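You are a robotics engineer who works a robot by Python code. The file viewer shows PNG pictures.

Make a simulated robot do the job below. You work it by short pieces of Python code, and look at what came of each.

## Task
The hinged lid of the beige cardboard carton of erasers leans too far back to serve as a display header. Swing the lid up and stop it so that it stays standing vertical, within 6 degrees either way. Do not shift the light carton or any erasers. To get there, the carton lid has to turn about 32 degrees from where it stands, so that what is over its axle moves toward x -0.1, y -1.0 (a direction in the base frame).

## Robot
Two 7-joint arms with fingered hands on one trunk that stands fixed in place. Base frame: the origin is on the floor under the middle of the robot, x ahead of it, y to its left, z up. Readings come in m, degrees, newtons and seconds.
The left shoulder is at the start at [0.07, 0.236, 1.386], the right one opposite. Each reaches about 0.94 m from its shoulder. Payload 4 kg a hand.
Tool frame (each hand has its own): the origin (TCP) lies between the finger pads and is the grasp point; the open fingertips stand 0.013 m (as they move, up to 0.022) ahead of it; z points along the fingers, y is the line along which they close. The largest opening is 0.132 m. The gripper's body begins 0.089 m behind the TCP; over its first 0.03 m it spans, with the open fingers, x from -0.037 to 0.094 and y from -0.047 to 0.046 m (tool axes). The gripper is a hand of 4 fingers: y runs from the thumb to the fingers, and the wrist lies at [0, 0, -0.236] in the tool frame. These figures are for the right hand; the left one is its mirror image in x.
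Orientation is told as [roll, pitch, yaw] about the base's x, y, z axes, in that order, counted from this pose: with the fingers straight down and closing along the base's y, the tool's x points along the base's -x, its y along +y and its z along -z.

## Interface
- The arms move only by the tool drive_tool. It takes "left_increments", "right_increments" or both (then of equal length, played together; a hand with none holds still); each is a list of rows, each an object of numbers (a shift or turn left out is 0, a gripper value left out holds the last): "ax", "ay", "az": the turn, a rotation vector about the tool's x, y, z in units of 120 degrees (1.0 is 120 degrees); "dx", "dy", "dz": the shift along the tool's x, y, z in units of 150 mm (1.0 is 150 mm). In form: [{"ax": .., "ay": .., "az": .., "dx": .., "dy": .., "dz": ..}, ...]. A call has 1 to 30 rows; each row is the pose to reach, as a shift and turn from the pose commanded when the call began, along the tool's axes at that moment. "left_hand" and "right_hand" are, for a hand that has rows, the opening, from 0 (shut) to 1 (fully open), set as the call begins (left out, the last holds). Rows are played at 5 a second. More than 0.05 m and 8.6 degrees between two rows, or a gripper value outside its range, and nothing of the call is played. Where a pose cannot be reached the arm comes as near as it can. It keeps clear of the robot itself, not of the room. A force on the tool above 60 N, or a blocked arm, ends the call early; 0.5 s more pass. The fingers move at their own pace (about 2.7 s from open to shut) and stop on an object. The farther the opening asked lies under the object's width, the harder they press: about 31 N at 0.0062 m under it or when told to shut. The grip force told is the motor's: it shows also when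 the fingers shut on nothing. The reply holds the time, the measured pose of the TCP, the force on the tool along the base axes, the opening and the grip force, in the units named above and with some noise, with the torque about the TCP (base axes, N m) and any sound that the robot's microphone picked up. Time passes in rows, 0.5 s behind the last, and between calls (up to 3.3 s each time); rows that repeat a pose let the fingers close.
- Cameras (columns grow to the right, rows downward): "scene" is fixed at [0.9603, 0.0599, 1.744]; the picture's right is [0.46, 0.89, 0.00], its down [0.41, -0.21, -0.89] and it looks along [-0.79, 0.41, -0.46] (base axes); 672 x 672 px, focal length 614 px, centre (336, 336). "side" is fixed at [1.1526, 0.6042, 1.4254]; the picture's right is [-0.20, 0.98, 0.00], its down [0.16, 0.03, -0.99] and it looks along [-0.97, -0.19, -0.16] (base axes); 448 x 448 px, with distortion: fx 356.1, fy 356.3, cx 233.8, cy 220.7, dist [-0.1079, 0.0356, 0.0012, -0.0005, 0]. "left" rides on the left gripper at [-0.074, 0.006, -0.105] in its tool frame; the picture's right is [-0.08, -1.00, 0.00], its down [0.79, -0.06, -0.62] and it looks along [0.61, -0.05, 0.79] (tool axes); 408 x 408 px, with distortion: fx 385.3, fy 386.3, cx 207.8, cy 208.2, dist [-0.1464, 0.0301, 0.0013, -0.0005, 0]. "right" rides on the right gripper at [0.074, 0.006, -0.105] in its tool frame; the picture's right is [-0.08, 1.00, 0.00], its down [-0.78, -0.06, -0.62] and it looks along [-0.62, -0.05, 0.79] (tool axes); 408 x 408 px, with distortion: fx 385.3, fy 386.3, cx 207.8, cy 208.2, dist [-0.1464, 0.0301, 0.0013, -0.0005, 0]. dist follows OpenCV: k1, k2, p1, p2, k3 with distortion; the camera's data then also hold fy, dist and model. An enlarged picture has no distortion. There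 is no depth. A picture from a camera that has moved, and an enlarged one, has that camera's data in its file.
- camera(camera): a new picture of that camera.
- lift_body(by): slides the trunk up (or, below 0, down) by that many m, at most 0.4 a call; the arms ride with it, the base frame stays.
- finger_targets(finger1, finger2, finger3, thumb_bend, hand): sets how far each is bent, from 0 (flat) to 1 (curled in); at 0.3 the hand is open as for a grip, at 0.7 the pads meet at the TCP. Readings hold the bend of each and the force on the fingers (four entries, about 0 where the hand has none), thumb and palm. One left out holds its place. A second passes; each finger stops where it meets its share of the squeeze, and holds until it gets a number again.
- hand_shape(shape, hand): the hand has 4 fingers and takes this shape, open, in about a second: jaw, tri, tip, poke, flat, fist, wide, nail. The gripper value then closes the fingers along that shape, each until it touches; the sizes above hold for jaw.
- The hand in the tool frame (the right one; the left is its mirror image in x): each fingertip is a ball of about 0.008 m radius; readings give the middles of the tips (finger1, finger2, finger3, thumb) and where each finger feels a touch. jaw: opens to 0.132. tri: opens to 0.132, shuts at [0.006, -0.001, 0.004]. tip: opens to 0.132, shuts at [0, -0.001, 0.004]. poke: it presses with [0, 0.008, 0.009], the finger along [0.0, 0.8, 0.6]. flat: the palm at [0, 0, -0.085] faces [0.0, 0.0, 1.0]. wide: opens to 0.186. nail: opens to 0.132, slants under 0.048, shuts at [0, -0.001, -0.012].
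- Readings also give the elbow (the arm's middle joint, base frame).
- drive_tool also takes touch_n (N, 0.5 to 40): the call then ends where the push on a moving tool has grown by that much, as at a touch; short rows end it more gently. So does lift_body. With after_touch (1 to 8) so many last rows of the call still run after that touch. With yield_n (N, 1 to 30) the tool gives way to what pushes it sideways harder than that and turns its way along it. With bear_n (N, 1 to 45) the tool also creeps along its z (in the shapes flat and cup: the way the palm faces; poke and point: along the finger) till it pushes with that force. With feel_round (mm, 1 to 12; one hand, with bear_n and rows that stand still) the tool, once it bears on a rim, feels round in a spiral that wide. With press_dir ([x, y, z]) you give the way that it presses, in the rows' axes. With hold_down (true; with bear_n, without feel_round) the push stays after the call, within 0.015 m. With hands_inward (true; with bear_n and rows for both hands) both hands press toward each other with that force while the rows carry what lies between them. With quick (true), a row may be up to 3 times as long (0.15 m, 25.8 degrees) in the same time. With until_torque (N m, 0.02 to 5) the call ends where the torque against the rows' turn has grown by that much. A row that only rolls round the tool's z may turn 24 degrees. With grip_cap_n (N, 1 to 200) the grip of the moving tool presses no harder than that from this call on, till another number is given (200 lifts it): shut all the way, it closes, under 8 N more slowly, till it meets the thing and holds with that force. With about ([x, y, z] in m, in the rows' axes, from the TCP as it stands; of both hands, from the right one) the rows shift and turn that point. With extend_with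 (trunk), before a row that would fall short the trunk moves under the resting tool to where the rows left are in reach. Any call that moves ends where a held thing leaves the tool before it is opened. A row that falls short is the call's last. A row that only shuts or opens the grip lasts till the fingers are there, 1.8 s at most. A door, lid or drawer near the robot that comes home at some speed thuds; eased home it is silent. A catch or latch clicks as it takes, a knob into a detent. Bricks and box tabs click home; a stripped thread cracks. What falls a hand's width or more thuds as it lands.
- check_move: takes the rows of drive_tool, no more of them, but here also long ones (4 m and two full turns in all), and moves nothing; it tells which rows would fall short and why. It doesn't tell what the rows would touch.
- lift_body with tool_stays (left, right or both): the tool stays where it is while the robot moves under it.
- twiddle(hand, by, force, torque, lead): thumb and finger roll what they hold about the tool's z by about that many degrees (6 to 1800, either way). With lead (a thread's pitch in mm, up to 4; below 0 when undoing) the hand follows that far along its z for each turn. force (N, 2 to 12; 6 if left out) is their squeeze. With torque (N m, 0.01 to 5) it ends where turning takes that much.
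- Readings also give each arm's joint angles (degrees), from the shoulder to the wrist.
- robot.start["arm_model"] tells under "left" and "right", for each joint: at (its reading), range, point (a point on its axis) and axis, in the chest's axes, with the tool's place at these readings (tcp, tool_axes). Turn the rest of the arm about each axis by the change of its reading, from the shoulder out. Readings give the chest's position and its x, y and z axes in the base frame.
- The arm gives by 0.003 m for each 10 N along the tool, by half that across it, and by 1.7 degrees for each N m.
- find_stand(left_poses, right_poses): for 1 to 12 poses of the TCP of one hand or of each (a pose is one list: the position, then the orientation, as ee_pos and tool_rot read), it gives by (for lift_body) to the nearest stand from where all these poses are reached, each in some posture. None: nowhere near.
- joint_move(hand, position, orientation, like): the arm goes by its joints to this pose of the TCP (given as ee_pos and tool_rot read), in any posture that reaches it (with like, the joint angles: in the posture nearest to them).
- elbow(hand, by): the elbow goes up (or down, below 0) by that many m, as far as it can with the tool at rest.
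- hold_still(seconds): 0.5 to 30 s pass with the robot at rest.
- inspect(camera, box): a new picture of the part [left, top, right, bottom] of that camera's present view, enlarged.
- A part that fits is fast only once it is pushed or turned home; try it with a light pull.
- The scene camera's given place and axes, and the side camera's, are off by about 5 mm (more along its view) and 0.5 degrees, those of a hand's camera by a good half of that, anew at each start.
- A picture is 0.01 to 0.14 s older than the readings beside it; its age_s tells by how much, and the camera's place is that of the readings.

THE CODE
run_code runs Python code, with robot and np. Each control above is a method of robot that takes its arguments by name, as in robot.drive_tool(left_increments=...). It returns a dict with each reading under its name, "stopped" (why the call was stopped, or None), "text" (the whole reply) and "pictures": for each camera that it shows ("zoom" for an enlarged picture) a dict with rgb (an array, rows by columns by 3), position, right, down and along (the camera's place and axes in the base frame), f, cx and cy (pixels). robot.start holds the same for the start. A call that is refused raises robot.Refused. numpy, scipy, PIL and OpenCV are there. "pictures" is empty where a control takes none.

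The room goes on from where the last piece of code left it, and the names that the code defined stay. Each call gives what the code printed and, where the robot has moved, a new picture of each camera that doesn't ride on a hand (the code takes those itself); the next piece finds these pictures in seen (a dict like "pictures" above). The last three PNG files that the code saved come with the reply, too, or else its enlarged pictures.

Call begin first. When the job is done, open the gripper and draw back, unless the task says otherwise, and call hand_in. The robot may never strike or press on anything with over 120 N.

Request:
begin()

```text
The code runs in /workdir/runs/start0.
t: 0.0
left_ee_pos: [0.3038, 0.379, 1.4076]
left_tool_rot: [-0.1, 0.1, 0.0]
left_ft_force: [0.2, 0.2, 0.1]
left_wrist_torque: [0.02, -0.03, -0.02]
left_grip_width: 0.1317
left_finger_force: 0.1
left_shape: jaw
left_bend: [0.3, 0.3, 0.3, 0.3]
left_finger forces: [0.0, 0.0, 0.1, 0.1, 0.0, 0.1]
left_fingertips: [[-0.0222, 0.0736, 0.005], [0.0002, 0.0736, 0.0053], [0.0242, 0.0735, 0.0041], [0.0002, -0.0762, 0.0045]]
left_joint angles: [19.4, 146.7, 9.8, 122.1, -81.6, 62.7, -148.1]
left_elbow: [0.0023, 0.4204, 1.6735]
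right_ee_pos: [0.4066, 0.0569, 1.4137]
right_tool_rot: [-0.1, 0.0, 0.1]
right_ft_force: [-0.6, -0.7, 0.4]
right_wrist_torque: [-0.03, -0.02, -0.02]
right_grip_width: 0.132
right_finger_force: 0.1
right_shape: jaw
right_bend: [0.3, 0.3, 0.3, 0.3]
right_finger forces: [0.1, 0.1, 0.0, 0.1, 0.1, 0.0]
right_fingertips: [[0.0231, 0.0735, 0.0048], [-0.0004, 0.0736, 0.0053], [-0.0231, 0.0737, 0.0052], [0.0005, -0.0756, 0.0042]]
right_joint angles: [149.4, 0.1, -104.0, 86.2, -82.5, 60.0, 82.4]
right_elbow: [0.2525, -0.2069, 1.6829]
trunk travel left (down, up): [-0.865, 0.075]
chest position: [0.0031, 0.0009, 1.3853]
chest axes: [[1.0, 0.0, -0.002], [0.0, 1.0, -0.0015], [0.002, 0.0015, 1.0]]
at 0 s; pictures: scene, side
```

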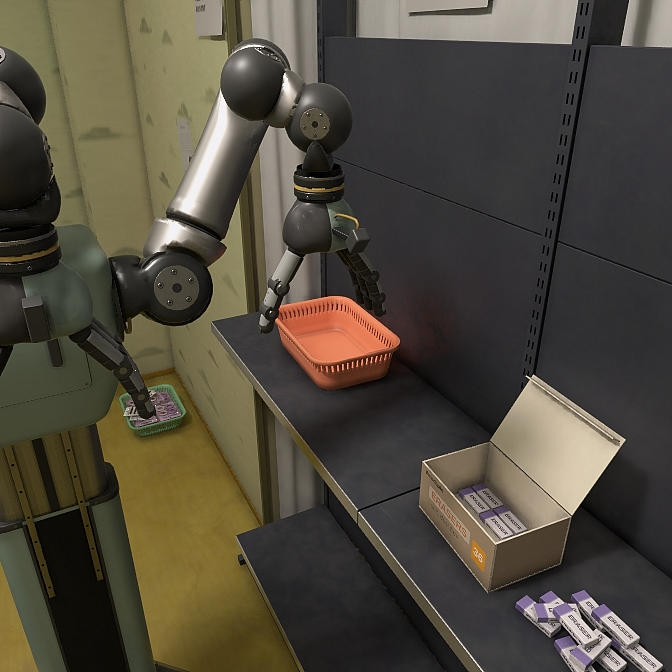

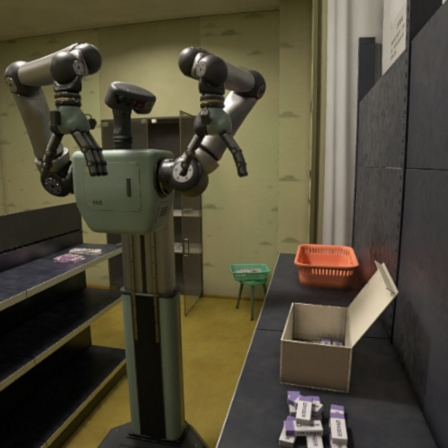

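```python
import numpy as np, cv2
from PIL import Image
print(robot.start.keys())
for k,v in robot.start['pictures'].items():
    print(k,{a:b for a,b in v.items() if a!='rgb'})
print(robot.start['arm_model'])
z1=robot.inspect(camera='scene',box=[400,360,640,600])
z2=robot.inspect(camera='side',box=[265,250,415,400])
for z in (z1,z2):
    p=z['pictures']['zoom']
    print({a:b for a,b in p.items() if a!='rgb'},p['rgb'].shape)
```

```text
dict_keys(['stopped', 'text', 't', 'left_ee_pos', 'left_tool_rot', 'left_ft_force', 'left_wrist_torque', 'left_grip_width', 'left_finger_force', 'left_shape', 'left_bend', 'left_finger forces', 'left_fingertips', 'left_joint angles', 'left_elbow', 'right_ee_pos', 'right_tool_rot', 'right_ft_force', 'right_wrist_torque', 'right_grip_width', 'right_finger_force', 'right_shape', 'right_bend', 'right_finger forces', 'right_fingertips', 'right_joint angles', 'right_elbow', 'trunk travel left (down, up)', 'chest position', 'chest axes', 'pictures', 'arm_model'])
scene {'position': array([0.9603, 0.0599, 1.744 ]), 'right': array([0.4581, 0.8889, 0.    ]), 'down': array([ 0.4114, -0.2121, -0.8864]), 'along': array([-0.7879,  0.4061, -0.4628]), 'f': 613.6, 'cx': 336.0, 'cy': 336.0, 'age_s': 0.057}
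right {'position': array([0.3334, 0.0631, 1.5205]), 'right': array([ 0.075 ,  0.9972, -0.0021]), 'down': array([ 0.7856, -0.0578,  0.616 ]), 'along': array([ 0.6142, -0.0479, -0.7877]), 'f': 385.3, 'cx': 207.8, 'cy': 208.2, 'fy': 386.3, 'dist': array([-0.1464,  0.0301,  0.0013, -0.0005,  0.    ]), 'model': 'radial', 'age_s': 0.022}
left {'position': array([0.378 , 0.3862, 1.5129]), 'right': array([ 0.0767, -0.997 ,  0.0014]), 'down': array([-0.7837, -0.0595,  0.6183]), 'along': array([-0.6164, -0.0485, -0.786 ]), 'f': 385.3, 'cx': 207.8, 'cy': 208.2, 'fy': 386.3, 'dist': array([-0.1464,  0.0301,  0.0013, -0.0005,  0.    ]), 'model': 'radial', 'age_s': 0.028}
side {'position': array([1.1526, 0.6042, 1.4254]), 'right': array([-0.1967,  0.9805,  0.    ]), 'down': array([ 0.1556,  0.0312, -0.9873]), 'along': array([-0.968 , -0.1942, -0.1587]), 'f': 356.1, 'cx': 233.8, 'cy': 220.7, 'fy': 356.3, 'dist': array([-0.1079,  0.0356,  0.0012, -0.0005,  0.    ]), 'model': 'radial', 'age_s': 0.067}
{'left': {'at': [19.44, 146.7, 9.85, 122.13, -81.63, 62.7, -148.12], 'range': [[-66.0, 170.0], [-23.0, 147.0], [-147.0, 147.0], [2.0, 144.0], [-84.0, 84.0], [-115.0, 115.0], [-172.0, 172.0]], 'point': [[0.0673, 0.1601, 0.0007], [0.0673, 0.2334, 0.0008], [0.0381, 0.2905, 0.0829], [-0.0017, 0.4192, 0.2878], [0.2603, 0.3156, 0.2974], [0.2973, 0.3749, 0.2616], [0.2974, 0.375, 0.2066]], 'axis': [[0.0, -1.0, -0.0015], [0.9423, -0.0005, 0.3346], [0.2797, -0.5478, -0.7885], [0.3422, 0.8242, -0.4512], [-0.2402, -0.3875, -0.89], [-0.849, 0.5284, -0.001], [-0.0024, -0.0021, 1.0]], 'slides': [False, False, False, False, False, False, False], 'tcp': [0.2979, 0.3754, 0.0253], 'tool_axes': [[-1.0, 0.0004, -0.0024], [0.0004, 1.0, 0.0021], [0.0024, 0.0021, -1.0]]}, 'right': {'at': [149.39, 0.11, -104.01, 86.23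, -82.51, 60.05, 82.43], 'range': [[-66.0, 170.0], [-23.0, 147.0], [-147.0, 147.0], [2.0, 144.0], [-84.0, 84.0], [-115.0, 115.0], [-172.0, 172.0]], 'point': [[0.0673, -0.1644, 0.0002], [0.0673, -0.2376, 0.0], [0.1202, -0.238, 0.0898], [0.2502, -0.2083, 0.2956], [0.3336, 0.0608, 0.3052], [0.4011, 0.0519, 0.2662], [0.4012, 0.052, 0.2112]], 'axis': [[0.0, -1.0, -0.0015], [0.8616, 0.0008, -0.5076], [0.5076, -0.0033, 0.8616], [-0.8357, 0.2414, 0.4932], [0.4927, -0.0671, 0.8676], [0.1315, 0.9913, 0.002], [0.0026, 0.0016, -1.0]], 'slides': [False, False, False, False, False, False, False], 'tcp': [0.4017, 0.0523, 0.0298], 'tool_axes': [[-1.0, -0.0002, -0.0026], [-0.0002, 1.0, 0.0016], [0.0026, 0.0016, -1.0]]}}
{'position': array([0.9603, 0.0599, 1.744 ]), 'right': array([0.4581, 0.8889, 0.    ]), 'down': array([ 0.4114, -0.2121, -0.8864]), 'along': array([-0.7879,  0.4061, -0.4628]), 'f': 1718.1, 'cx': -179.2, 'cy': -67.2, 'age_s': 0.057} (672, 672, 3)
{'position': array([1.1526, 0.6042, 1.4254]), 'right': array([-0.1967,  0.9805,  0.    ]), 'down': array([ 0.1556,  0.0312, -0.9873]), 'along': array([-0.968 , -0.1942, -0.1587]), 'f': 1001.1, 'cx': -87.9, 'cy': -81.9, 'age_s': 0.067} (448, 448, 3)
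at 0 s; pictures: 002_zoom.png, 003_zoom.png
```

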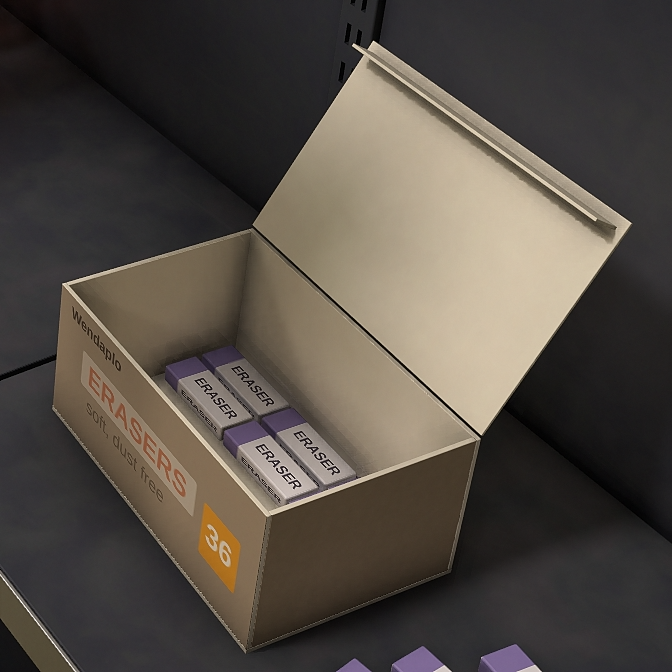

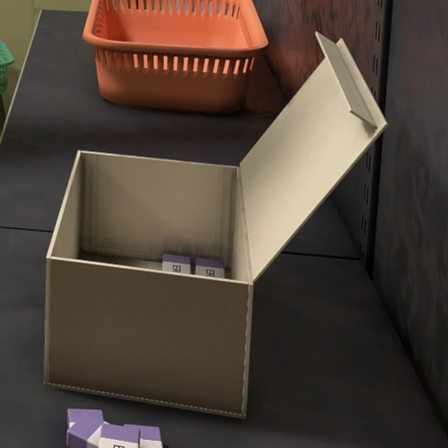

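```python
P1=z1['pictures']['zoom'];P2=z2['pictures']['zoom']
def ray(p,uv):
    u,v=uv
    if 'dist' in p:
        K=np.array([[p['f'],0,p['cx']],[0,p.get('fy',p['f']),p['cy']],[0,0,1]])
        x,y=cv2.undistortPoints(np.array([[[u,v]]],float),K,np.array(p['dist'],float)).ravel()
    else:
        x=(u-p['cx'])/p['f'];y=(v-p['cy'])/p['f']
    d=p['along']+x*p['right']+y*p['down']
    return np.array(p['position']),d/np.linalg.norm(d)
def tri(obs):
    A=np.zeros((3,3));b=np.zeros(3);rs=[ray(p,uv) for p,uv in obs]
    for o,d in rs:
        M=np.eye(3)-np.outer(d,d);A+=M;b+=M@o
    X=np.linalg.solve(A,b)
    return X,[np.linalg.norm(np.cross(X-o,d)) for o,d in rs]
def proj(p,X):
    d=np.array(X)-p['position'];z=d@p['along'];x=d@p['right']/z;y=d@p['down']/z
    if 'dist' in p:
        k1,k2,p1,p2,k3=p['dist'];r=x*x+y*y;s=1+k1*r+k2*r*r
        x,y=x*s+2*p1*x*y+p2*(r+2*x*x),y*s+p1*(r+2*y*y)+2*p2*x*y
    return np.array([p['cx']+p['f']*x,p['cy']+p.get('fy',p['f'])*y])
np.set_printoptions(precision=4,suppress=True)
pts={'A':((63,284),(79,151)),'B':((252,229),(240,167)),'C':((479,438),(252,284)),'D':((268,514),(47,257)),'Lf':((374,41),(341,38)),'Ln':((631,223),(386,125)),'Db':((246,652),(44,382)),'Cb':((451,572),(245,417)),'Ff':((352,45),(316,32))}
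W={}
for k,(a,b) in pts.items():
    X,e=tri([(P1,a),(P2,b)]);W[k]=X;print(k,X,np.round(e,4))
for a,b in (('B','Lf'),('C','Ln')):
    d=W[b]-W[a];print(d,np.linalg.norm(d),np.degrees(np.arctan2(np.hypot(d[0],d[1]),d[2])))
print(W['C']-W['B'],W['D']-W['A'],W['C']-W['D'])
im=np.hstack([robot.start['pictures']['left']['rgb'],robot.start['pictures']['right']['rgb']])
Image.fromarray(im).save('hands.png')
```

```text
A [0.2834 0.579  1.0694] [0.0069 0.0069]
B [0.2952 0.7168 1.0708] [0.0067 0.0067]
C [0.5002 0.7014 1.0735] [0.0057 0.0057]
D [0.4889 0.5644 1.0727] [0.0059 0.0059]
Lf [0.3011 0.7905 1.1926] [0.0054 0.0054]
Ln [0.5055 0.7759 1.1936] [0.0041 0.0041]
Db [0.4904 0.5632 0.9751] [0.0078 0.0078]
Cb [0.5024 0.7009 0.976 ] [0.0069 0.0069]
Ff [0.303  0.7703 1.1968] [0.0058 0.0058]
[0.0059 0.0737 0.1218] 0.14252090440814355 31.251036806993955
[0.0053 0.0745 0.1201] 0.14145924357805734 31.890589135287744
[ 0.2049 -0.0155  0.0028] [ 0.2056 -0.0147  0.0033] [0.0112 0.137  0.0009]
at 0 s; pictures: hands.png
```

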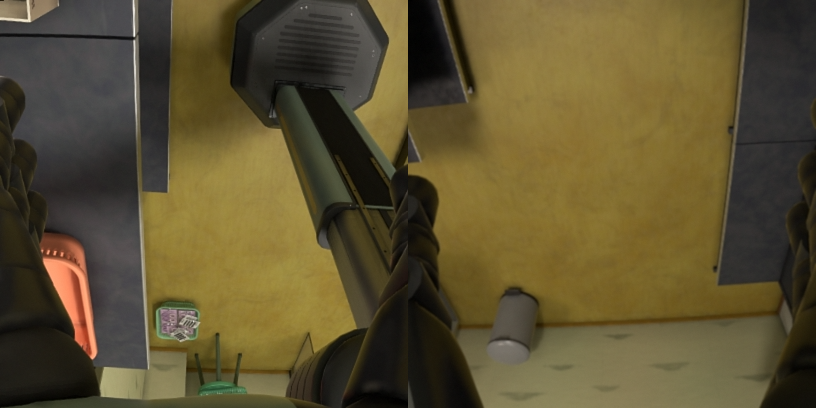

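```python
def onz(p,uv,z):
    o,d=ray(p,uv);return o+d*(z-o[2])/d[2]
S=robot.start['pictures']['scene'];D=robot.start['pictures']['side']
for uv in [(506,406),(672,530),(330,262),(0,378),(0,575)]:
    print('scene zoom',uv,onz(P1,uv,0.975))
for uv in [(373,282),(448,425),(365,255),(0,228),(40,10)]:
    print('side zoom',uv,onz(P2,uv,0.975))
for uv in [(212,321),(358,511),(470,660)]:
    print('scene',uv,onz(S,uv,0.975))
a=robot.inspect(camera='side',box=[250,150,448,448])
b=robot.inspect(camera='scene',box=[340,280,672,612])
```

```text
scene zoom (506, 406) [0.4252 0.8237 0.975 ]
scene zoom (672, 530) [0.5434 0.8308 0.975 ]
scene zoom (330, 262) [0.2634 0.8244 0.975 ]
scene zoom (0, 378) [0.2568 0.5528 0.975 ]
scene zoom (0, 575) [0.3925 0.4662 0.975 ]
side zoom (373, 282) [0.2807 0.8379 0.975 ]
side zoom (448, 425) [0.4725 0.8411 0.975 ]
side zoom (365, 255) [0.231  0.8426 0.975 ]
side zoom (0, 228) [0.2436 0.5087 0.975 ]
side zoom (40, 10) [-0.6156  0.4849  0.975 ]
scene (212, 321) [-0.5921  0.4637  0.975 ]
scene (358, 511) [0.2573 0.4655 0.975 ]
scene (470, 660) [0.5715 0.4632 0.975 ]
at 0 s; pictures: 004_zoom.png, 005_zoom.png
```

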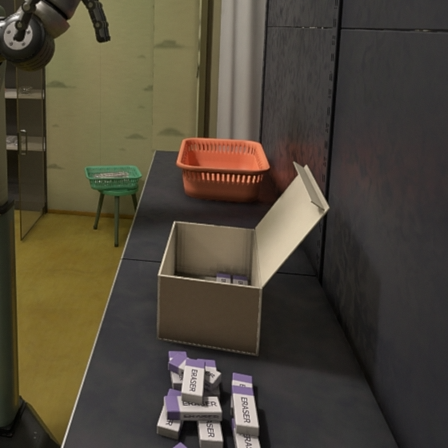

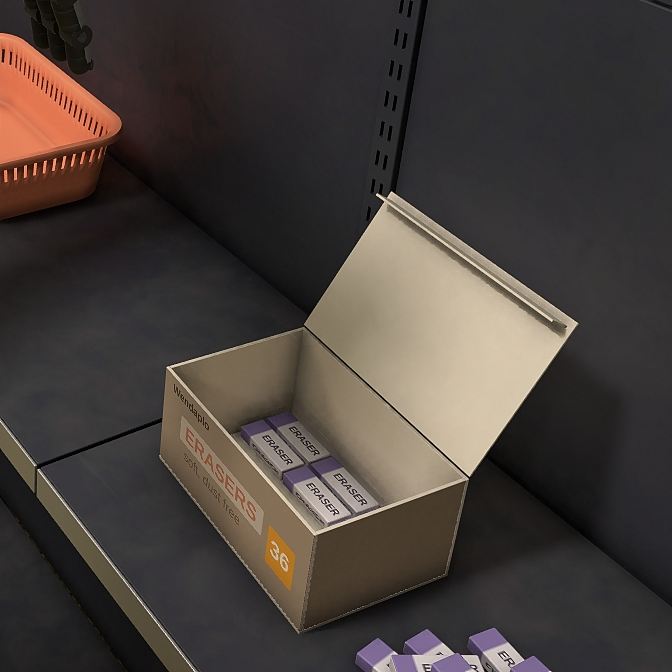

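```python
r=robot.hand_shape(shape='poke',hand='left')
print(r['text'])
a=robot.inspect(camera='side',box=[160,80,280,200])
b=robot.inspect(camera='scene',box=[230,170,410,350])
c=robot.camera(camera='left')
Image.fromarray(np.hstack([cv2.resize(a['pictures']['zoom']['rgb'],(600,600)),cv2.resize(b['pictures']['zoom']['rgb'],(600,600)),cv2.resize(c['pictures']['left']['rgb'],(600,600))])).save('v.png')
```

```text
t: 1.6
left_ee_pos: [0.3039, 0.3789, 1.4076]
left_tool_rot: [-0.1, 0.1, 0.0]
left_ft_force: [0.8, 0.4, 0.2]
left_wrist_torque: [0.0, 0.02, -0.03]
left_grip_width: 0.0
left_finger_force: 0.1
left_shape: poke
left_bend: [0.81, 0.81, 0.81, 0.91]
left_finger forces: [0.1, 0.0, 0.0, 0.0, 0.1, 0.0]
left_fingertips: [[-0.0236, 0.0089, -0.0319], [-0.0007, 0.0091, -0.031], [0.0231, 0.0093, -0.0323], [0.0003, 0.0022, 0.0038]]
left_joint angles: [19.4, 146.7, 9.8, 122.1, -81.6, 62.7, -148.2]
left_elbow: [0.0023, 0.4204, 1.6735]
right_ee_pos: [0.4063, 0.057, 1.414]
right_tool_rot: [-0.1, 0.0, 0.1]
right_ft_force: [0.2, 0.5, 0.8]
right_wrist_torque: [-0.01, 0.0, -0.01]
right_grip_width: 0.132
right_finger_force: 0.1
right_shape: jaw
right_bend: [0.3, 0.3, 0.3, 0.3]
right_finger forces: [0.1, 0.0, 0.1, 0.1, 0.0, 0.0]
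right_fingertips: [[0.0231, 0.0735, 0.0048], [-0.0004, 0.0736, 0.0053], [-0.0231, 0.0737, 0.0052], [0.0005, -0.0756, 0.0042]]
right_joint angles: [149.5, 0.0, -104.1, 86.1, -82.6, 60.2, 82.3]
right_elbow: [0.2547, -0.2045, 1.6797]
trunk travel left (down, up): [-0.865, 0.075]
chest position: [0.0031, 0.0009, 1.3853]
chest axes: [[1.0, 0.0, -0.002], [0.0, 1.0, -0.0015], [0.002, 0.0015, 1.0]]
at 2 s; pictures: scene, side, v.png
```

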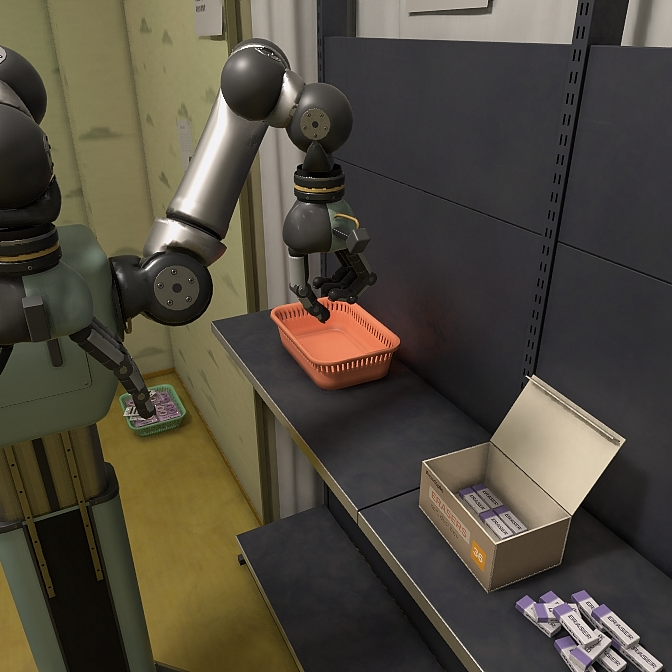

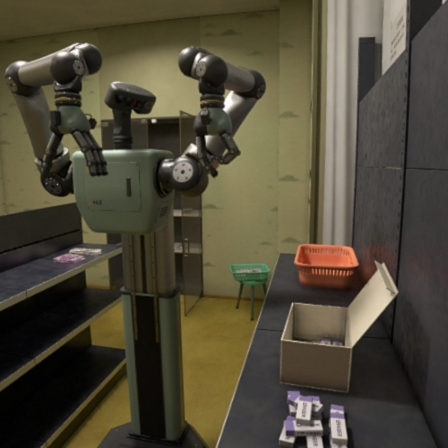

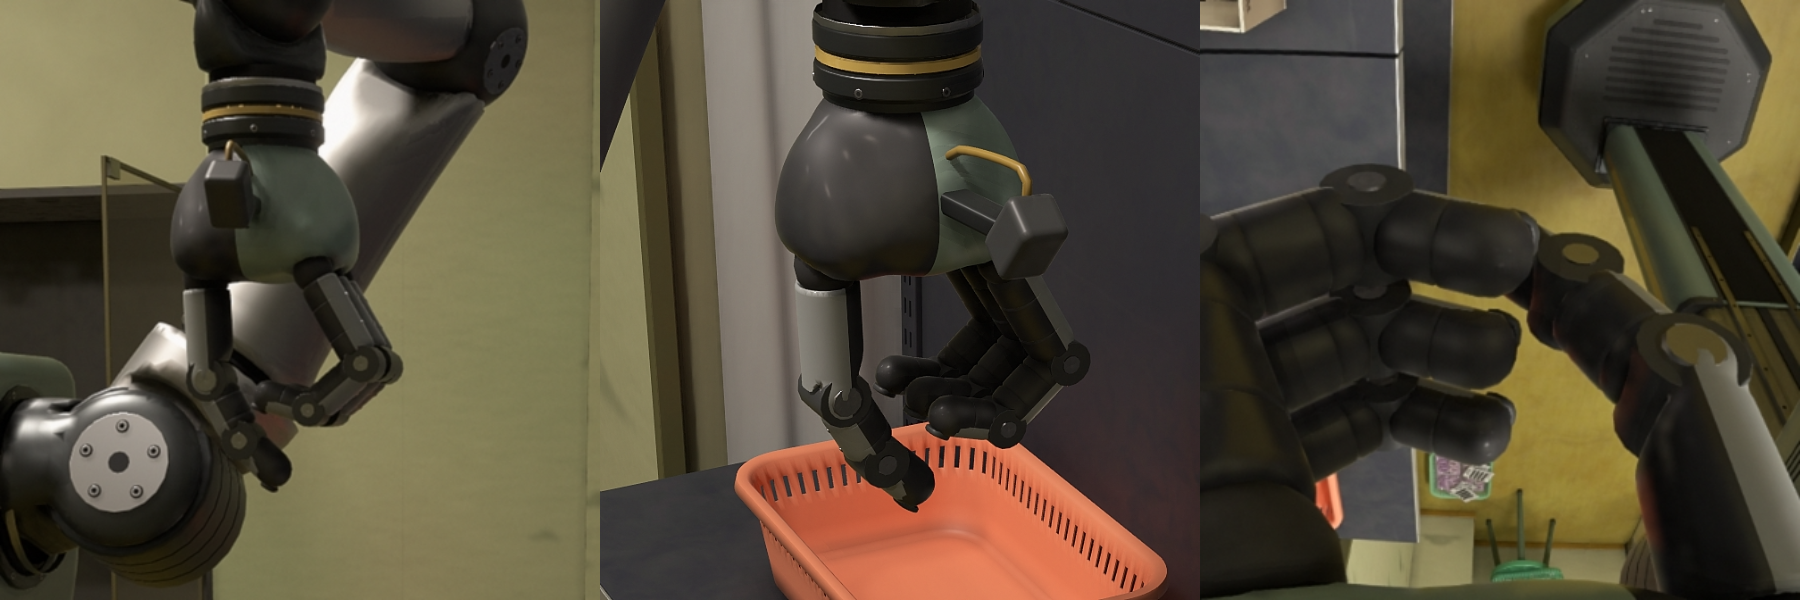

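```python
robot.hand_shape(shape='jaw',hand='left')
ims=[]
for f,t in ((0.6,0.0),(0.7,0.0),(0.8,0.0),(0.0,0.8)):
    r=robot.finger_targets(finger1=f,finger2=f,finger3=f,thumb_bend=t,hand='left')
    r=robot.hold_still(seconds=1.0)
    print(f,t,r['left_bend'],r['left_fingertips'])
    a=robot.inspect(camera='side',box=[170,95,260,185])
    ims.append(a['pictures']['zoom']['rgb'])
Image.fromarray(np.hstack(ims)).save('v.png')
```

```text
0.6 0.0 [0.6, 0.6, 0.6, 0.31] [[-0.0228, 0.0249, 0.0043], [0.0003, 0.0247, 0.0046], [0.0229, 0.0249, 0.0057], [-0.0008, -0.0977, -0.0116]]
0.7 0.0 [0.7, 0.7, 0.7, 0.23] [[-0.0228, 0.0081, 0.0053], [0.0002, 0.0074, 0.0046], [0.0228, 0.0078, 0.0047], [0.0003, -0.0974, -0.0094]]
0.8 0.0 [0.8, 0.8, 0.8, 0.3] [[-0.0229, -0.0075, -0.0085], [-0.0001, -0.0079, -0.0081], [0.023, -0.0079, -0.0085], [-0.0004, -0.0979, -0.0115]]
0.0 0.8 [0.13, 0.12, 0.13, 0.8] [[-0.0232, 0.0923, -0.0057], [0.0006, 0.0922, -0.0074], [0.0229, 0.0921, -0.0063], [-0.0005, 0.0066, -0.0063]]
at 12 s; pictures: scene, side, v.png
```

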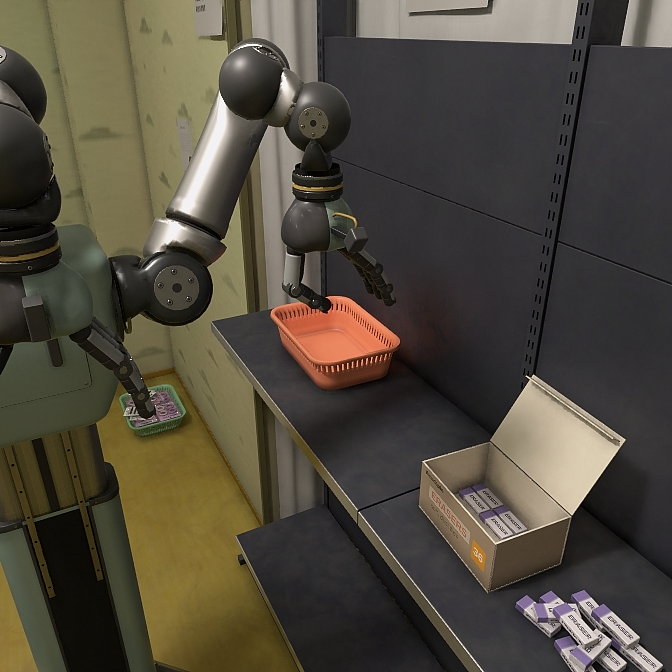

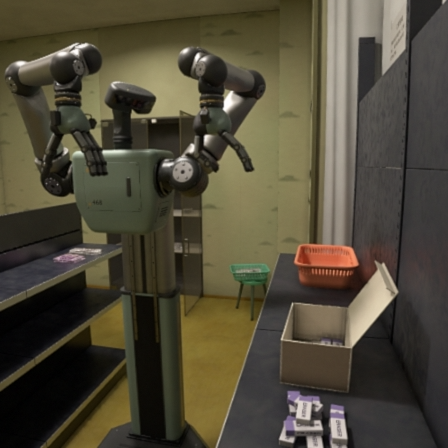

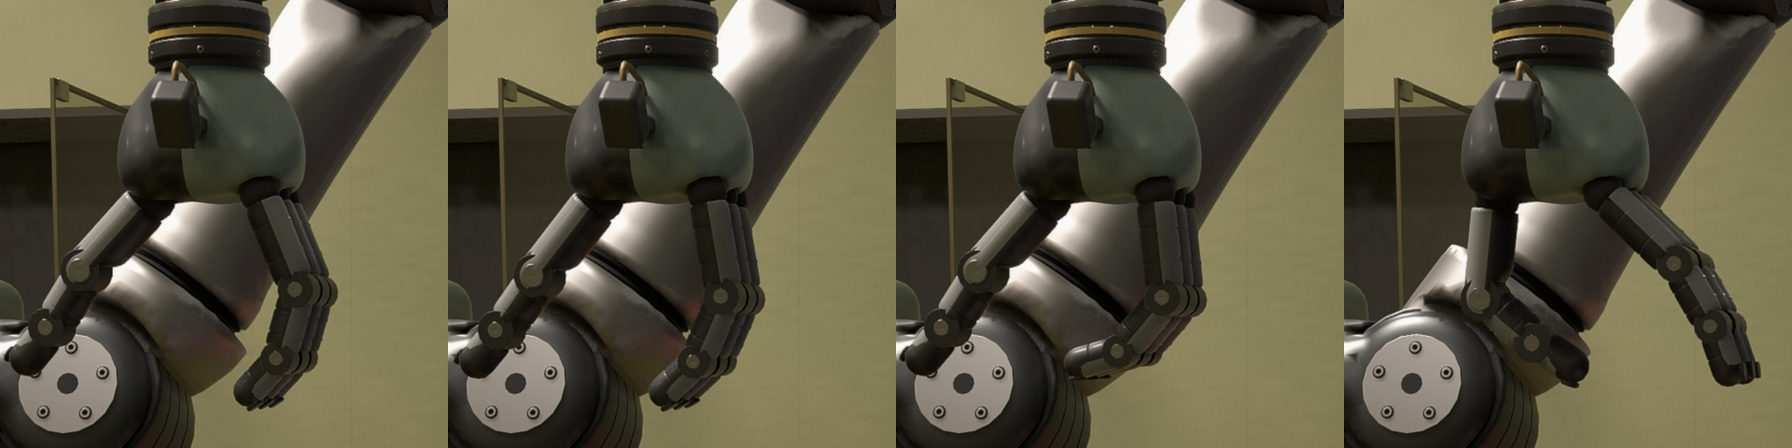

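```python
from scipy.spatial.transform import Rotation as Rot
R0=np.diag([-1.,1,-1])
def Rof(rpy): return Rot.from_euler('xyz',rpy,degrees=True).as_matrix()@R0
cmd={'p':np.array(r['left_ee_pos']),'R':Rof(r['left_tool_rot'])}
def rows_for(poses):
    out=[]
    for p,R in poses:
        d=cmd['R'].T@(np.array(p)-cmd['p'])/0.15
        a=Rot.from_matrix(cmd['R'].T@R).as_rotvec(degrees=True)/120
        out.append(dict(dx=float(d[0]),dy=float(d[1]),dz=float(d[2]),ax=float(a[0]),ay=float(a[1]),az=float(a[2])))
    return out
def line(p,rpy,step=0.02,astep=4):
    p=np.array(p,float);R=Rof(rpy);rv=Rot.from_matrix(cmd['R'].T@R).as_rotvec()
    n=int(max(1,np.ceil(np.linalg.norm(p-cmd['p'])/step),np.ceil(np.degrees(np.linalg.norm(rv))/astep)))
    return [(cmd['p']+(p-cmd['p'])*i/n,cmd['R']@Rot.from_rotvec(rv*i/n).as_matrix()) for i in range(1,n+1)]
def show(r):
    print({k:r[k] for k in ('stopped','t','left_ee_pos','left_tool_rot','left_ft_force','left_finger forces','left_joint angles','left_elbow')})
def play(poses,**kw):
    r=robot.drive_tool(left_increments=rows_for(poses),**kw)
    if r['stopped'] is None: cmd['p'],cmd['R']=poses[-1]
    else: cmd['p'],cmd['R']=np.array(r['left_ee_pos']),Rof(r['left_tool_rot'])
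    show(r);return r
robot.hand_shape(shape='wide',hand='left')
ps=line([0.42,0.64,1.36],[30,0,-4.3])
print(robot.check_move(left_increments=rows_for(ps+[(np.array([0.40,0.79,1.25]),Rof([30,0,-4.3])),(np.array([0.40,0.79,1.17]),Rof([30,0,-4.3])),(np.array([0.40,0.72,1.2]),Rof([30,0,-4.3]))]))['text'])
```

```text
every row is in reach
left fingertips at the last pose, as now bent (base frame): [[0.428, 0.799, 1.262], [0.406, 0.801, 1.263], [0.383, 0.803, 1.262], [0.393, 0.631, 1.162]]
at 13 s; pictures: scene, side
```

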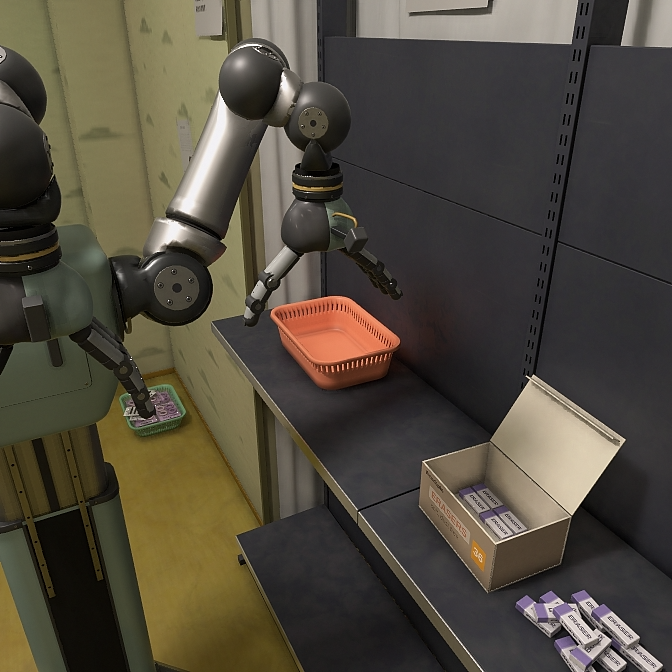

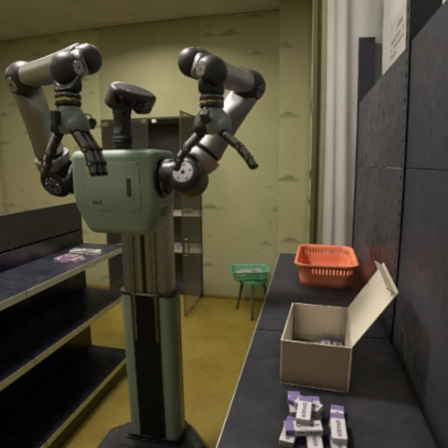

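```python
r=play(line([0.55,0.61,1.35],[18,0,-4.3]))
def snap():
    robot.hold_still(seconds=0.5)
    return robot.camera(camera='left')['pictures']['left']
H1=snap()
def big(p,s=3,marks=None):
    im=cv2.resize(p['rgb'],None,fx=s,fy=s,interpolation=cv2.INTER_CUBIC)
    if marks:
        for k,X in marks.items():
            u=(proj(p,X)+0.5)*s-0.5
            cv2.circle(im,(int(round(u[0])),int(round(u[1]))),3,(255,0,0),-1)
    return im
Image.fromarray(big(H1,3,W)).save('h1.png')
```

```text
{'stopped': None, 't': 16.5, 'left_ee_pos': [0.4943, 0.5578, 1.3636], 'left_tool_rot': [14.2, -0.5, -3.3], 'left_ft_force': [0.3, -0.5, -0.4], 'left_finger forces': [0.1, 0.1, 0.0, 0.1, 0.0, 0.0], 'left_joint angles': [-18.6, 146.8, 6.8, 81.8, -78.1, 41.0, -172.1], 'left_elbow': [0.194, 0.4221, 1.649]}
at 17 s; pictures: scene, side, h1.png
```

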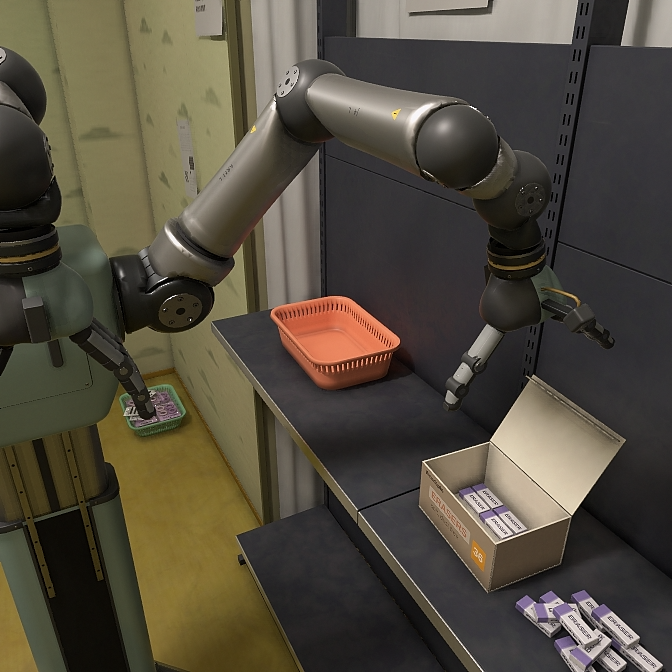

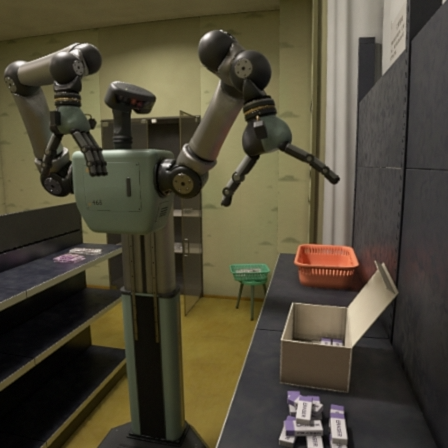

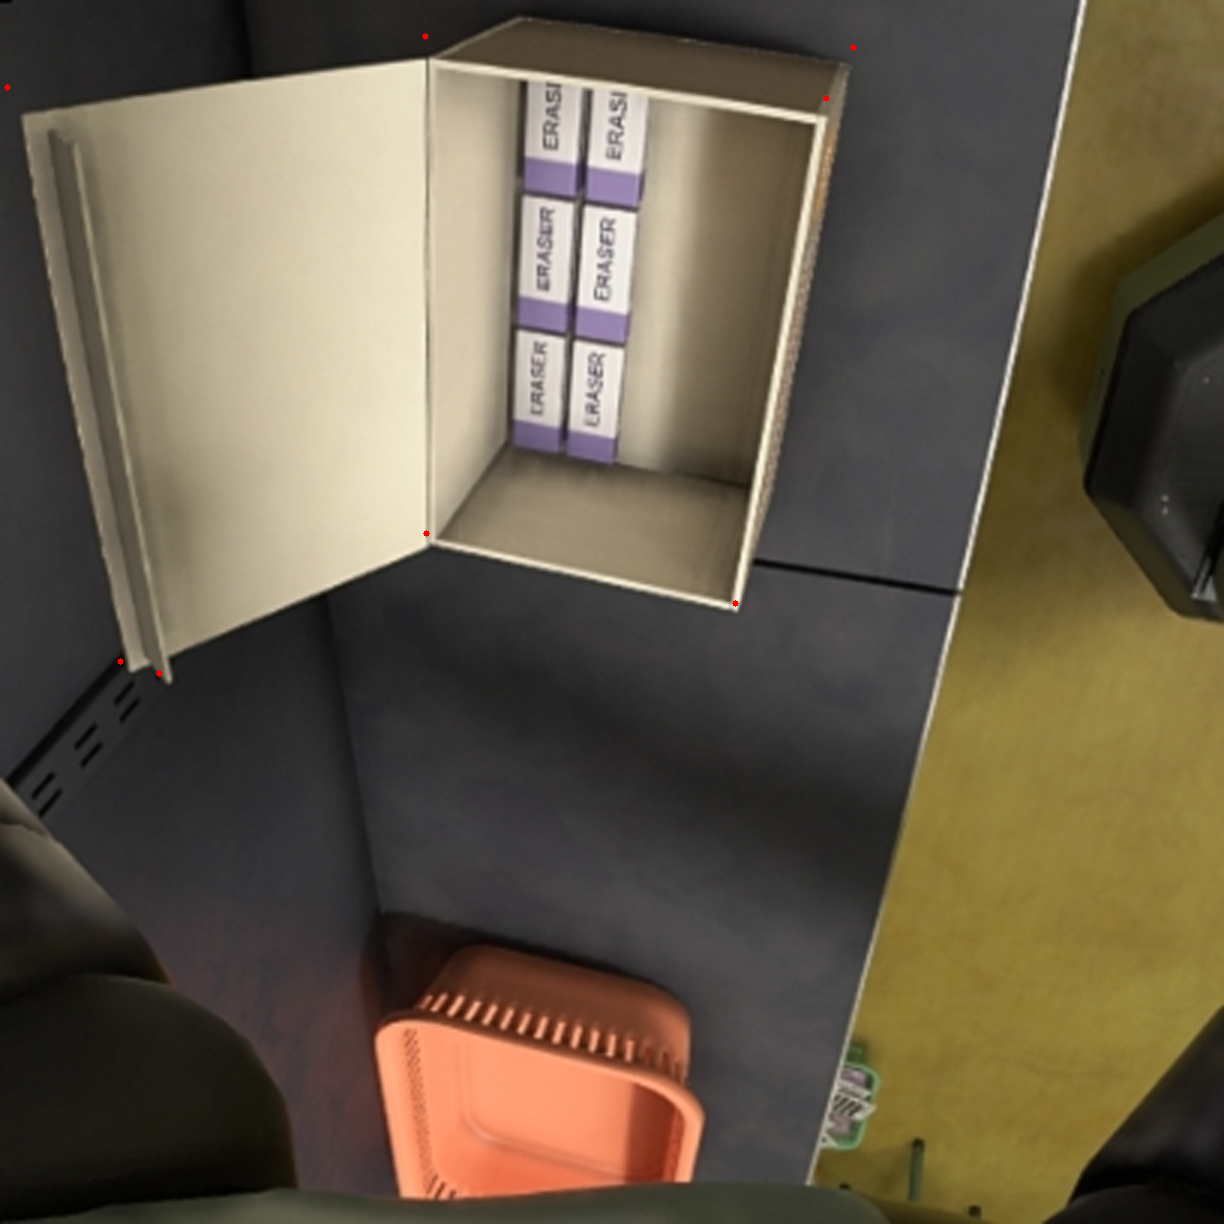

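```python
print(r['text'])
AM=robot.start['arm_model']['left']
lo=np.array(AM['range'])[:,0];hi=np.array(AM['range'])[:,1]
def fk(q,chest=np.array([0.0031,0.0009,1.3853])):
    R=np.eye(3);t=np.zeros(3);pts=[]
    for i in range(7):
        p=np.array(AM['point'][i]);a=np.array(AM['axis'][i]);a=a/np.linalg.norm(a)
        pts.append(R@p+t+chest)
        Ri=Rot.from_rotvec(a*np.radians(q[i]-AM['at'][i])).as_matrix()
        t=t+R@(p-Ri@p);R=R@Ri
    return R@np.array(AM['tcp'])+t+chest,R@np.array(AM['tool_axes']).T,np.array(pts)
print(fk(r['left_joint angles']))
from scipy.optimize import least_squares
def ik(p,R,q0,w=0.002,chest=np.array([0.0031,0.0009,1.3853])):
    mid=(lo+hi)/2;half=(hi-lo)/2
    def f(q):
        a,b,_=fk(q,chest)
        return np.r_[(a-p)*10,Rot.from_matrix(b@R.T).as_rotvec()*2,w*10*((q-mid)/half)**3]
    s=least_squares(f,np.clip(q0,lo+1,hi-1),bounds=(lo,hi))
    return s.x,np.linalg.norm(s.fun[:6])
rng=np.random.default_rng(0)
sol=[]
for i in range(30):
    q,e=ik(np.array([0.40,0.76,1.20]),Rof([30,0,-4.3]),rng.uniform(lo,hi))
    if e<0.02 and not any(np.abs(q-s).max()<5 for s in sol):
        sol.append(q);print(np.round(q),round(e,4),fk(q)[2][3],fk(q)[2][4])
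```

```text
t: 16.5
left_ee_pos: [0.4943, 0.5578, 1.3636]
left_tool_rot: [14.2, -0.5, -3.3]
left_ft_force: [0.3, -0.5, -0.4]
left_wrist_torque: [0.01, 0.01, -0.01]
left_grip_width: 0.1852
left_finger_force: 0.0
left_shape: wide
left_bend: [0.03, 0.02, 0.03, 0.0]
left_finger forces: [0.1, 0.1, 0.0, 0.1, 0.0, 0.0]
left_fingertips: [[-0.0233, 0.1014, -0.0117], [-0.0001, 0.1018, -0.0132], [0.0231, 0.1015, -0.0122], [-0.0002, -0.1031, -0.0163]]
left_joint angles: [-18.6, 146.8, 6.8, 81.8, -78.1, 41.0, -172.1]
left_elbow: [0.194, 0.4221, 1.649]
left hand out of reach, approached as far as the arm can: row 15 (row 15: joint 2, 7 at its end (1 is at the shoulder); short by 0.018 m and 1.0 degrees)
right_ee_pos: [0.4059, 0.0565, 1.4137]
right_tool_rot: [-0.1, 0.0, 0.1]
right_ft_force: [-0.2, -0.2, 0.1]
right_wrist_torque: [-0.02, -0.01, 0.0]
right_grip_width: 0.132
right_finger_force: 0.1
right_shape: jaw
right_bend: [0.3, 0.3, 0.3, 0.3]
right_finger forces: [0.0, 0.1, 0.0, 0.0, 0.1, 0.0]
right_fingertips: [[0.0231, 0.0735, 0.0048], [-0.0004, 0.0736, 0.0053], [-0.0231, 0.0737, 0.0052], [0.0005, -0.0756, 0.0042]]
right_joint angles: [149.4, 0.3, -103.8, 86.5, -82.6, 60.0, 82.6]
right_elbow: [0.2555, -0.2114, 1.6807]
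left joints allow a turn about the tool's z of: [0.0, -340.0]
trunk travel left (down, up): [-0.865, 0.075]
chest position: [0.0036, 0.0033, 1.3852]
chest axes: [[1.0, 0.0, -0.0026], [0.0, 1.0, -0.0017], [0.0026, 0.0017, 1.0]]
(array([0.4921, 0.5548, 1.3678]), array([[-0.9982,  0.0533,  0.0273],
       [ 0.0584,  0.9672,  0.2472],
       [-0.0132,  0.2483, -0.9686]]), array([[0.0704, 0.161 , 1.386 ],
       [0.0704, 0.2343, 1.3861],
       [0.098 , 0.2912, 1.4689],
       [0.1928, 0.421 , 1.6541],
       [0.4741, 0.4328, 1.6413],
       [0.4856, 0.4964, 1.5967],
       [0.4871, 0.51  , 1.5434]]))
[ 110.    9.   95.   92.   52.    9. -113.] 0.0 [0.3894 0.3201 1.4981] [0.3765 0.6002 1.4694]
[ -5. 107.   1.  85. -83. -13. 172.] 0.0015 [0.1098 0.5671 1.4828] [0.3868 0.6193 1.4797]
[ -16.  135.  -26.   93.  -47.   11. -170.] 0.0002 [0.1613 0.491  1.604 ] [0.3845 0.591  1.4638]
[  19.   43.   38.   96.    0. -114.   37.] 0.0003 [0.1737 0.4837 1.1652] [0.3456 0.6123 1.3479]
at 17 s; pictures: none, as the robot has not moved
```

```python
r=robot.hold_still(seconds=0.5);show(r)
cmd['p'],cmd['R']=np.array(r['left_ee_pos']),Rof(r['left_tool_rot'])
print(robot.check_move(left_increments=[dict(dx=0.0)])['text'])
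print([cmd['p']+cmd['R']@np.array(t) for t in r['left_fingertips']])
Y=175.7
seq=[(np.array([0.42,0.52,1.38]),Rof([5,0,-3])),(np.array([0.42,0.52,1.38]),Rof([0,0,60])),(np.array([0.42,0.52,1.38]),Rof([0,0,120])),(np.array([0.40,0.52,1.38]),Rof([0,0,Y])),
 (np.array([0.33,0.62,1.34]),Rof([-20,0,Y])),(np.array([0.40,0.79,1.25]),Rof([-30,0,Y])),(np.array([0.40,0.79,1.17]),Rof([-30,0,Y])),(np.array([0.40,0.72,1.2]),Rof([-30,0,Y]))]
print(Rof([-30,0,Y]))
print(robot.check_move(left_increments=rows_for(seq[:3]))['text'])
seq2=[(np.array([0.42,0.52,1.38]),Rof([5,0,-3])),(np.array([0.42,0.52,1.38]),Rof([0,0,-60])),(np.array([0.42,0.52,1.38]),Rof([0,0,-120]))]+seq[3:]
print(robot.check_move(left_increments=rows_for(seq2))['text'])
print(robot.check_move(left_increments=rows_for(seq))['text'])
```

```text
{'stopped': None, 't': 17.5, 'left_ee_pos': [0.4953, 0.5596, 1.3633], 'left_tool_rot': [14.2, -0.5, -3.3], 'left_ft_force': [0.1, -0.2, 1.0], 'left_finger forces': [0.0, 0.0, 0.0, 0.0, 0.1, 0.1], 'left_joint angles': [-18.6, 146.7, 6.8, 81.8, -78.1, 40.9, -172.1], 'left_elbow': [0.194, 0.4221, 1.649]}
every row is in reach
left fingertips at the last pose, as now bent (base frame): [[0.523, 0.652, 1.399], [0.5, 0.654, 1.4], [0.477, 0.655, 1.399], [0.489, 0.455, 1.354]]
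[array([0.5237, 0.6536, 1.3997]), array([0.5006, 0.6549, 1.4011]), array([0.4774, 0.6562, 1.3998]), array([0.4896, 0.4558, 1.3538])]
[[ 0.9972 -0.0649  0.0375]
 [-0.075  -0.8636  0.4986]
 [ 0.     -0.5    -0.866 ]]
every row is in reach
left fingertips at the last pose, as now bent (base frame): [[0.321, 0.488, 1.391], [0.331, 0.468, 1.392], [0.344, 0.448, 1.391], [0.509, 0.57, 1.396]]
left hand would fall short: row 2, 3, 4 (row 2: joint 2, 7 at its end (1 is at the shoulder); short by 0.001 m and 54.0 degrees; another posture of the arm reaches the last pose; with extend_with the robot looks for a place from which the rows are in reach)
left fingertips at the last pose, as now bent (base frame): [[0.369, 0.628, 1.159], [0.392, 0.625, 1.16], [0.415, 0.624, 1.159], [0.405, 0.799, 1.266]]
every row is in reach
left fingertips at the last pose, as now bent (base frame): [[0.369, 0.628, 1.159], [0.392, 0.625, 1.16], [0.415, 0.624, 1.159], [0.405, 0.799, 1.266]]
at 18 s; pictures: scene, side
```

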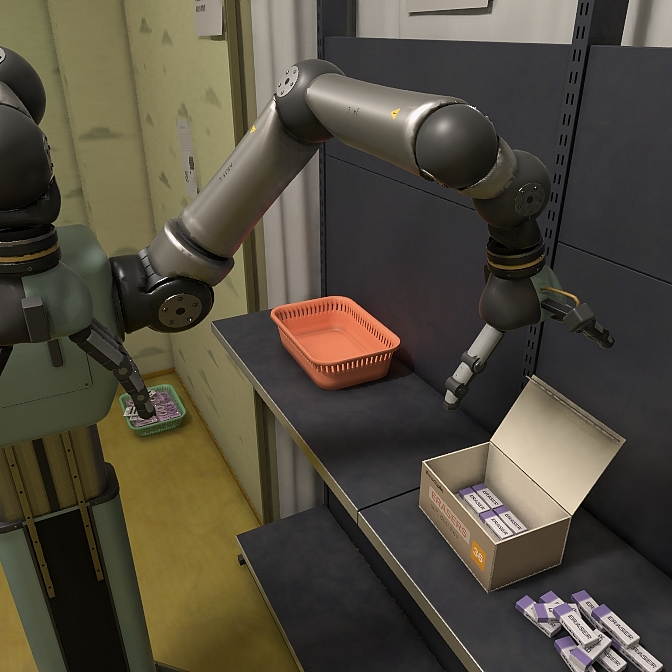

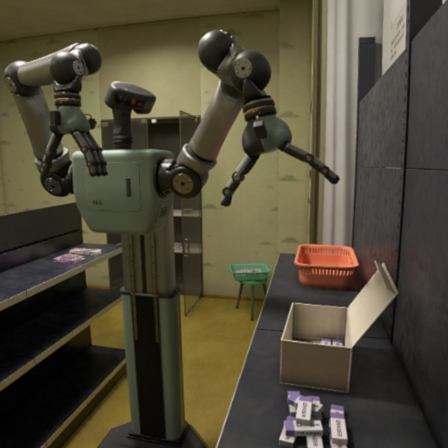

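```python
def play(poses,**kw):
    r=robot.drive_tool(left_increments=rows_for(poses),**kw)
    short=[l for l in r['text'].split('\n') if 'reach' in l or 'sound' in l or 'heard' in l]
    if short: print(short)
    if r['stopped'] is None and not any('reach' in l for l in short): cmd['p'],cmd['R']=poses[-1]
    else: cmd['p'],cmd['R']=np.array(r['left_ee_pos']),Rof(r['left_tool_rot'])
    show(r);return r
r=play(line([0.42,0.52,1.38],[0,0,60],astep=6))
r=play(line([0.40,0.52,1.38],[0,0,Y],astep=6))
r=play(line([0.27,0.60,1.33],[-18,0,Y]))
H2=snap()
Image.fromarray(big(H2,3,W)).save('h2.png')
```

```text
{'stopped': None, 't': 20.3, 'left_ee_pos': [0.4198, 0.5195, 1.3787], 'left_tool_rot': [0.4, 0.0, 60.1], 'left_ft_force': [-1.0, 0.0, -0.9], 'left_finger forces': [0.1, 0.0, 0.0, 0.1, 0.0, 0.0], 'left_joint angles': [-4.7, 145.3, -0.9, 91.4, -79.2, 54.6, -111.0], 'left_elbow': [0.1245, 0.4359, 1.669]}
{'stopped': None, 't': 24.9, 'left_ee_pos': [0.4001, 0.5183, 1.3782], 'left_tool_rot': [0.3, -0.4, 176.0], 'left_ft_force': [0.0, 0.5, -0.5], 'left_finger forces': [0.1, 0.1, 0.0, 0.0, 0.0, 0.0], 'left_joint angles': [-1.0, 145.2, -3.0, 94.5, -79.3, 54.5, 4.8], 'left_elbow': [0.1053, 0.4337, 1.672]}
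{'stopped': None, 't': 27.3, 'left_ee_pos': [0.2687, 0.5975, 1.3297], 'left_tool_rot': [-17.9, -0.3, 175.5], 'left_ft_force': [0.4, -0.4, -0.7], 'left_finger forces': [0.0, 0.0, 0.0, 0.0, 0.0, 0.0], 'left_joint angles': [27.1, 142.8, -23.0, 120.3, -78.4, 27.9, 6.4], 'left_elbow': [-0.026, 0.454, 1.6396]}
at 28 s; pictures: scene, side, h2.png
```

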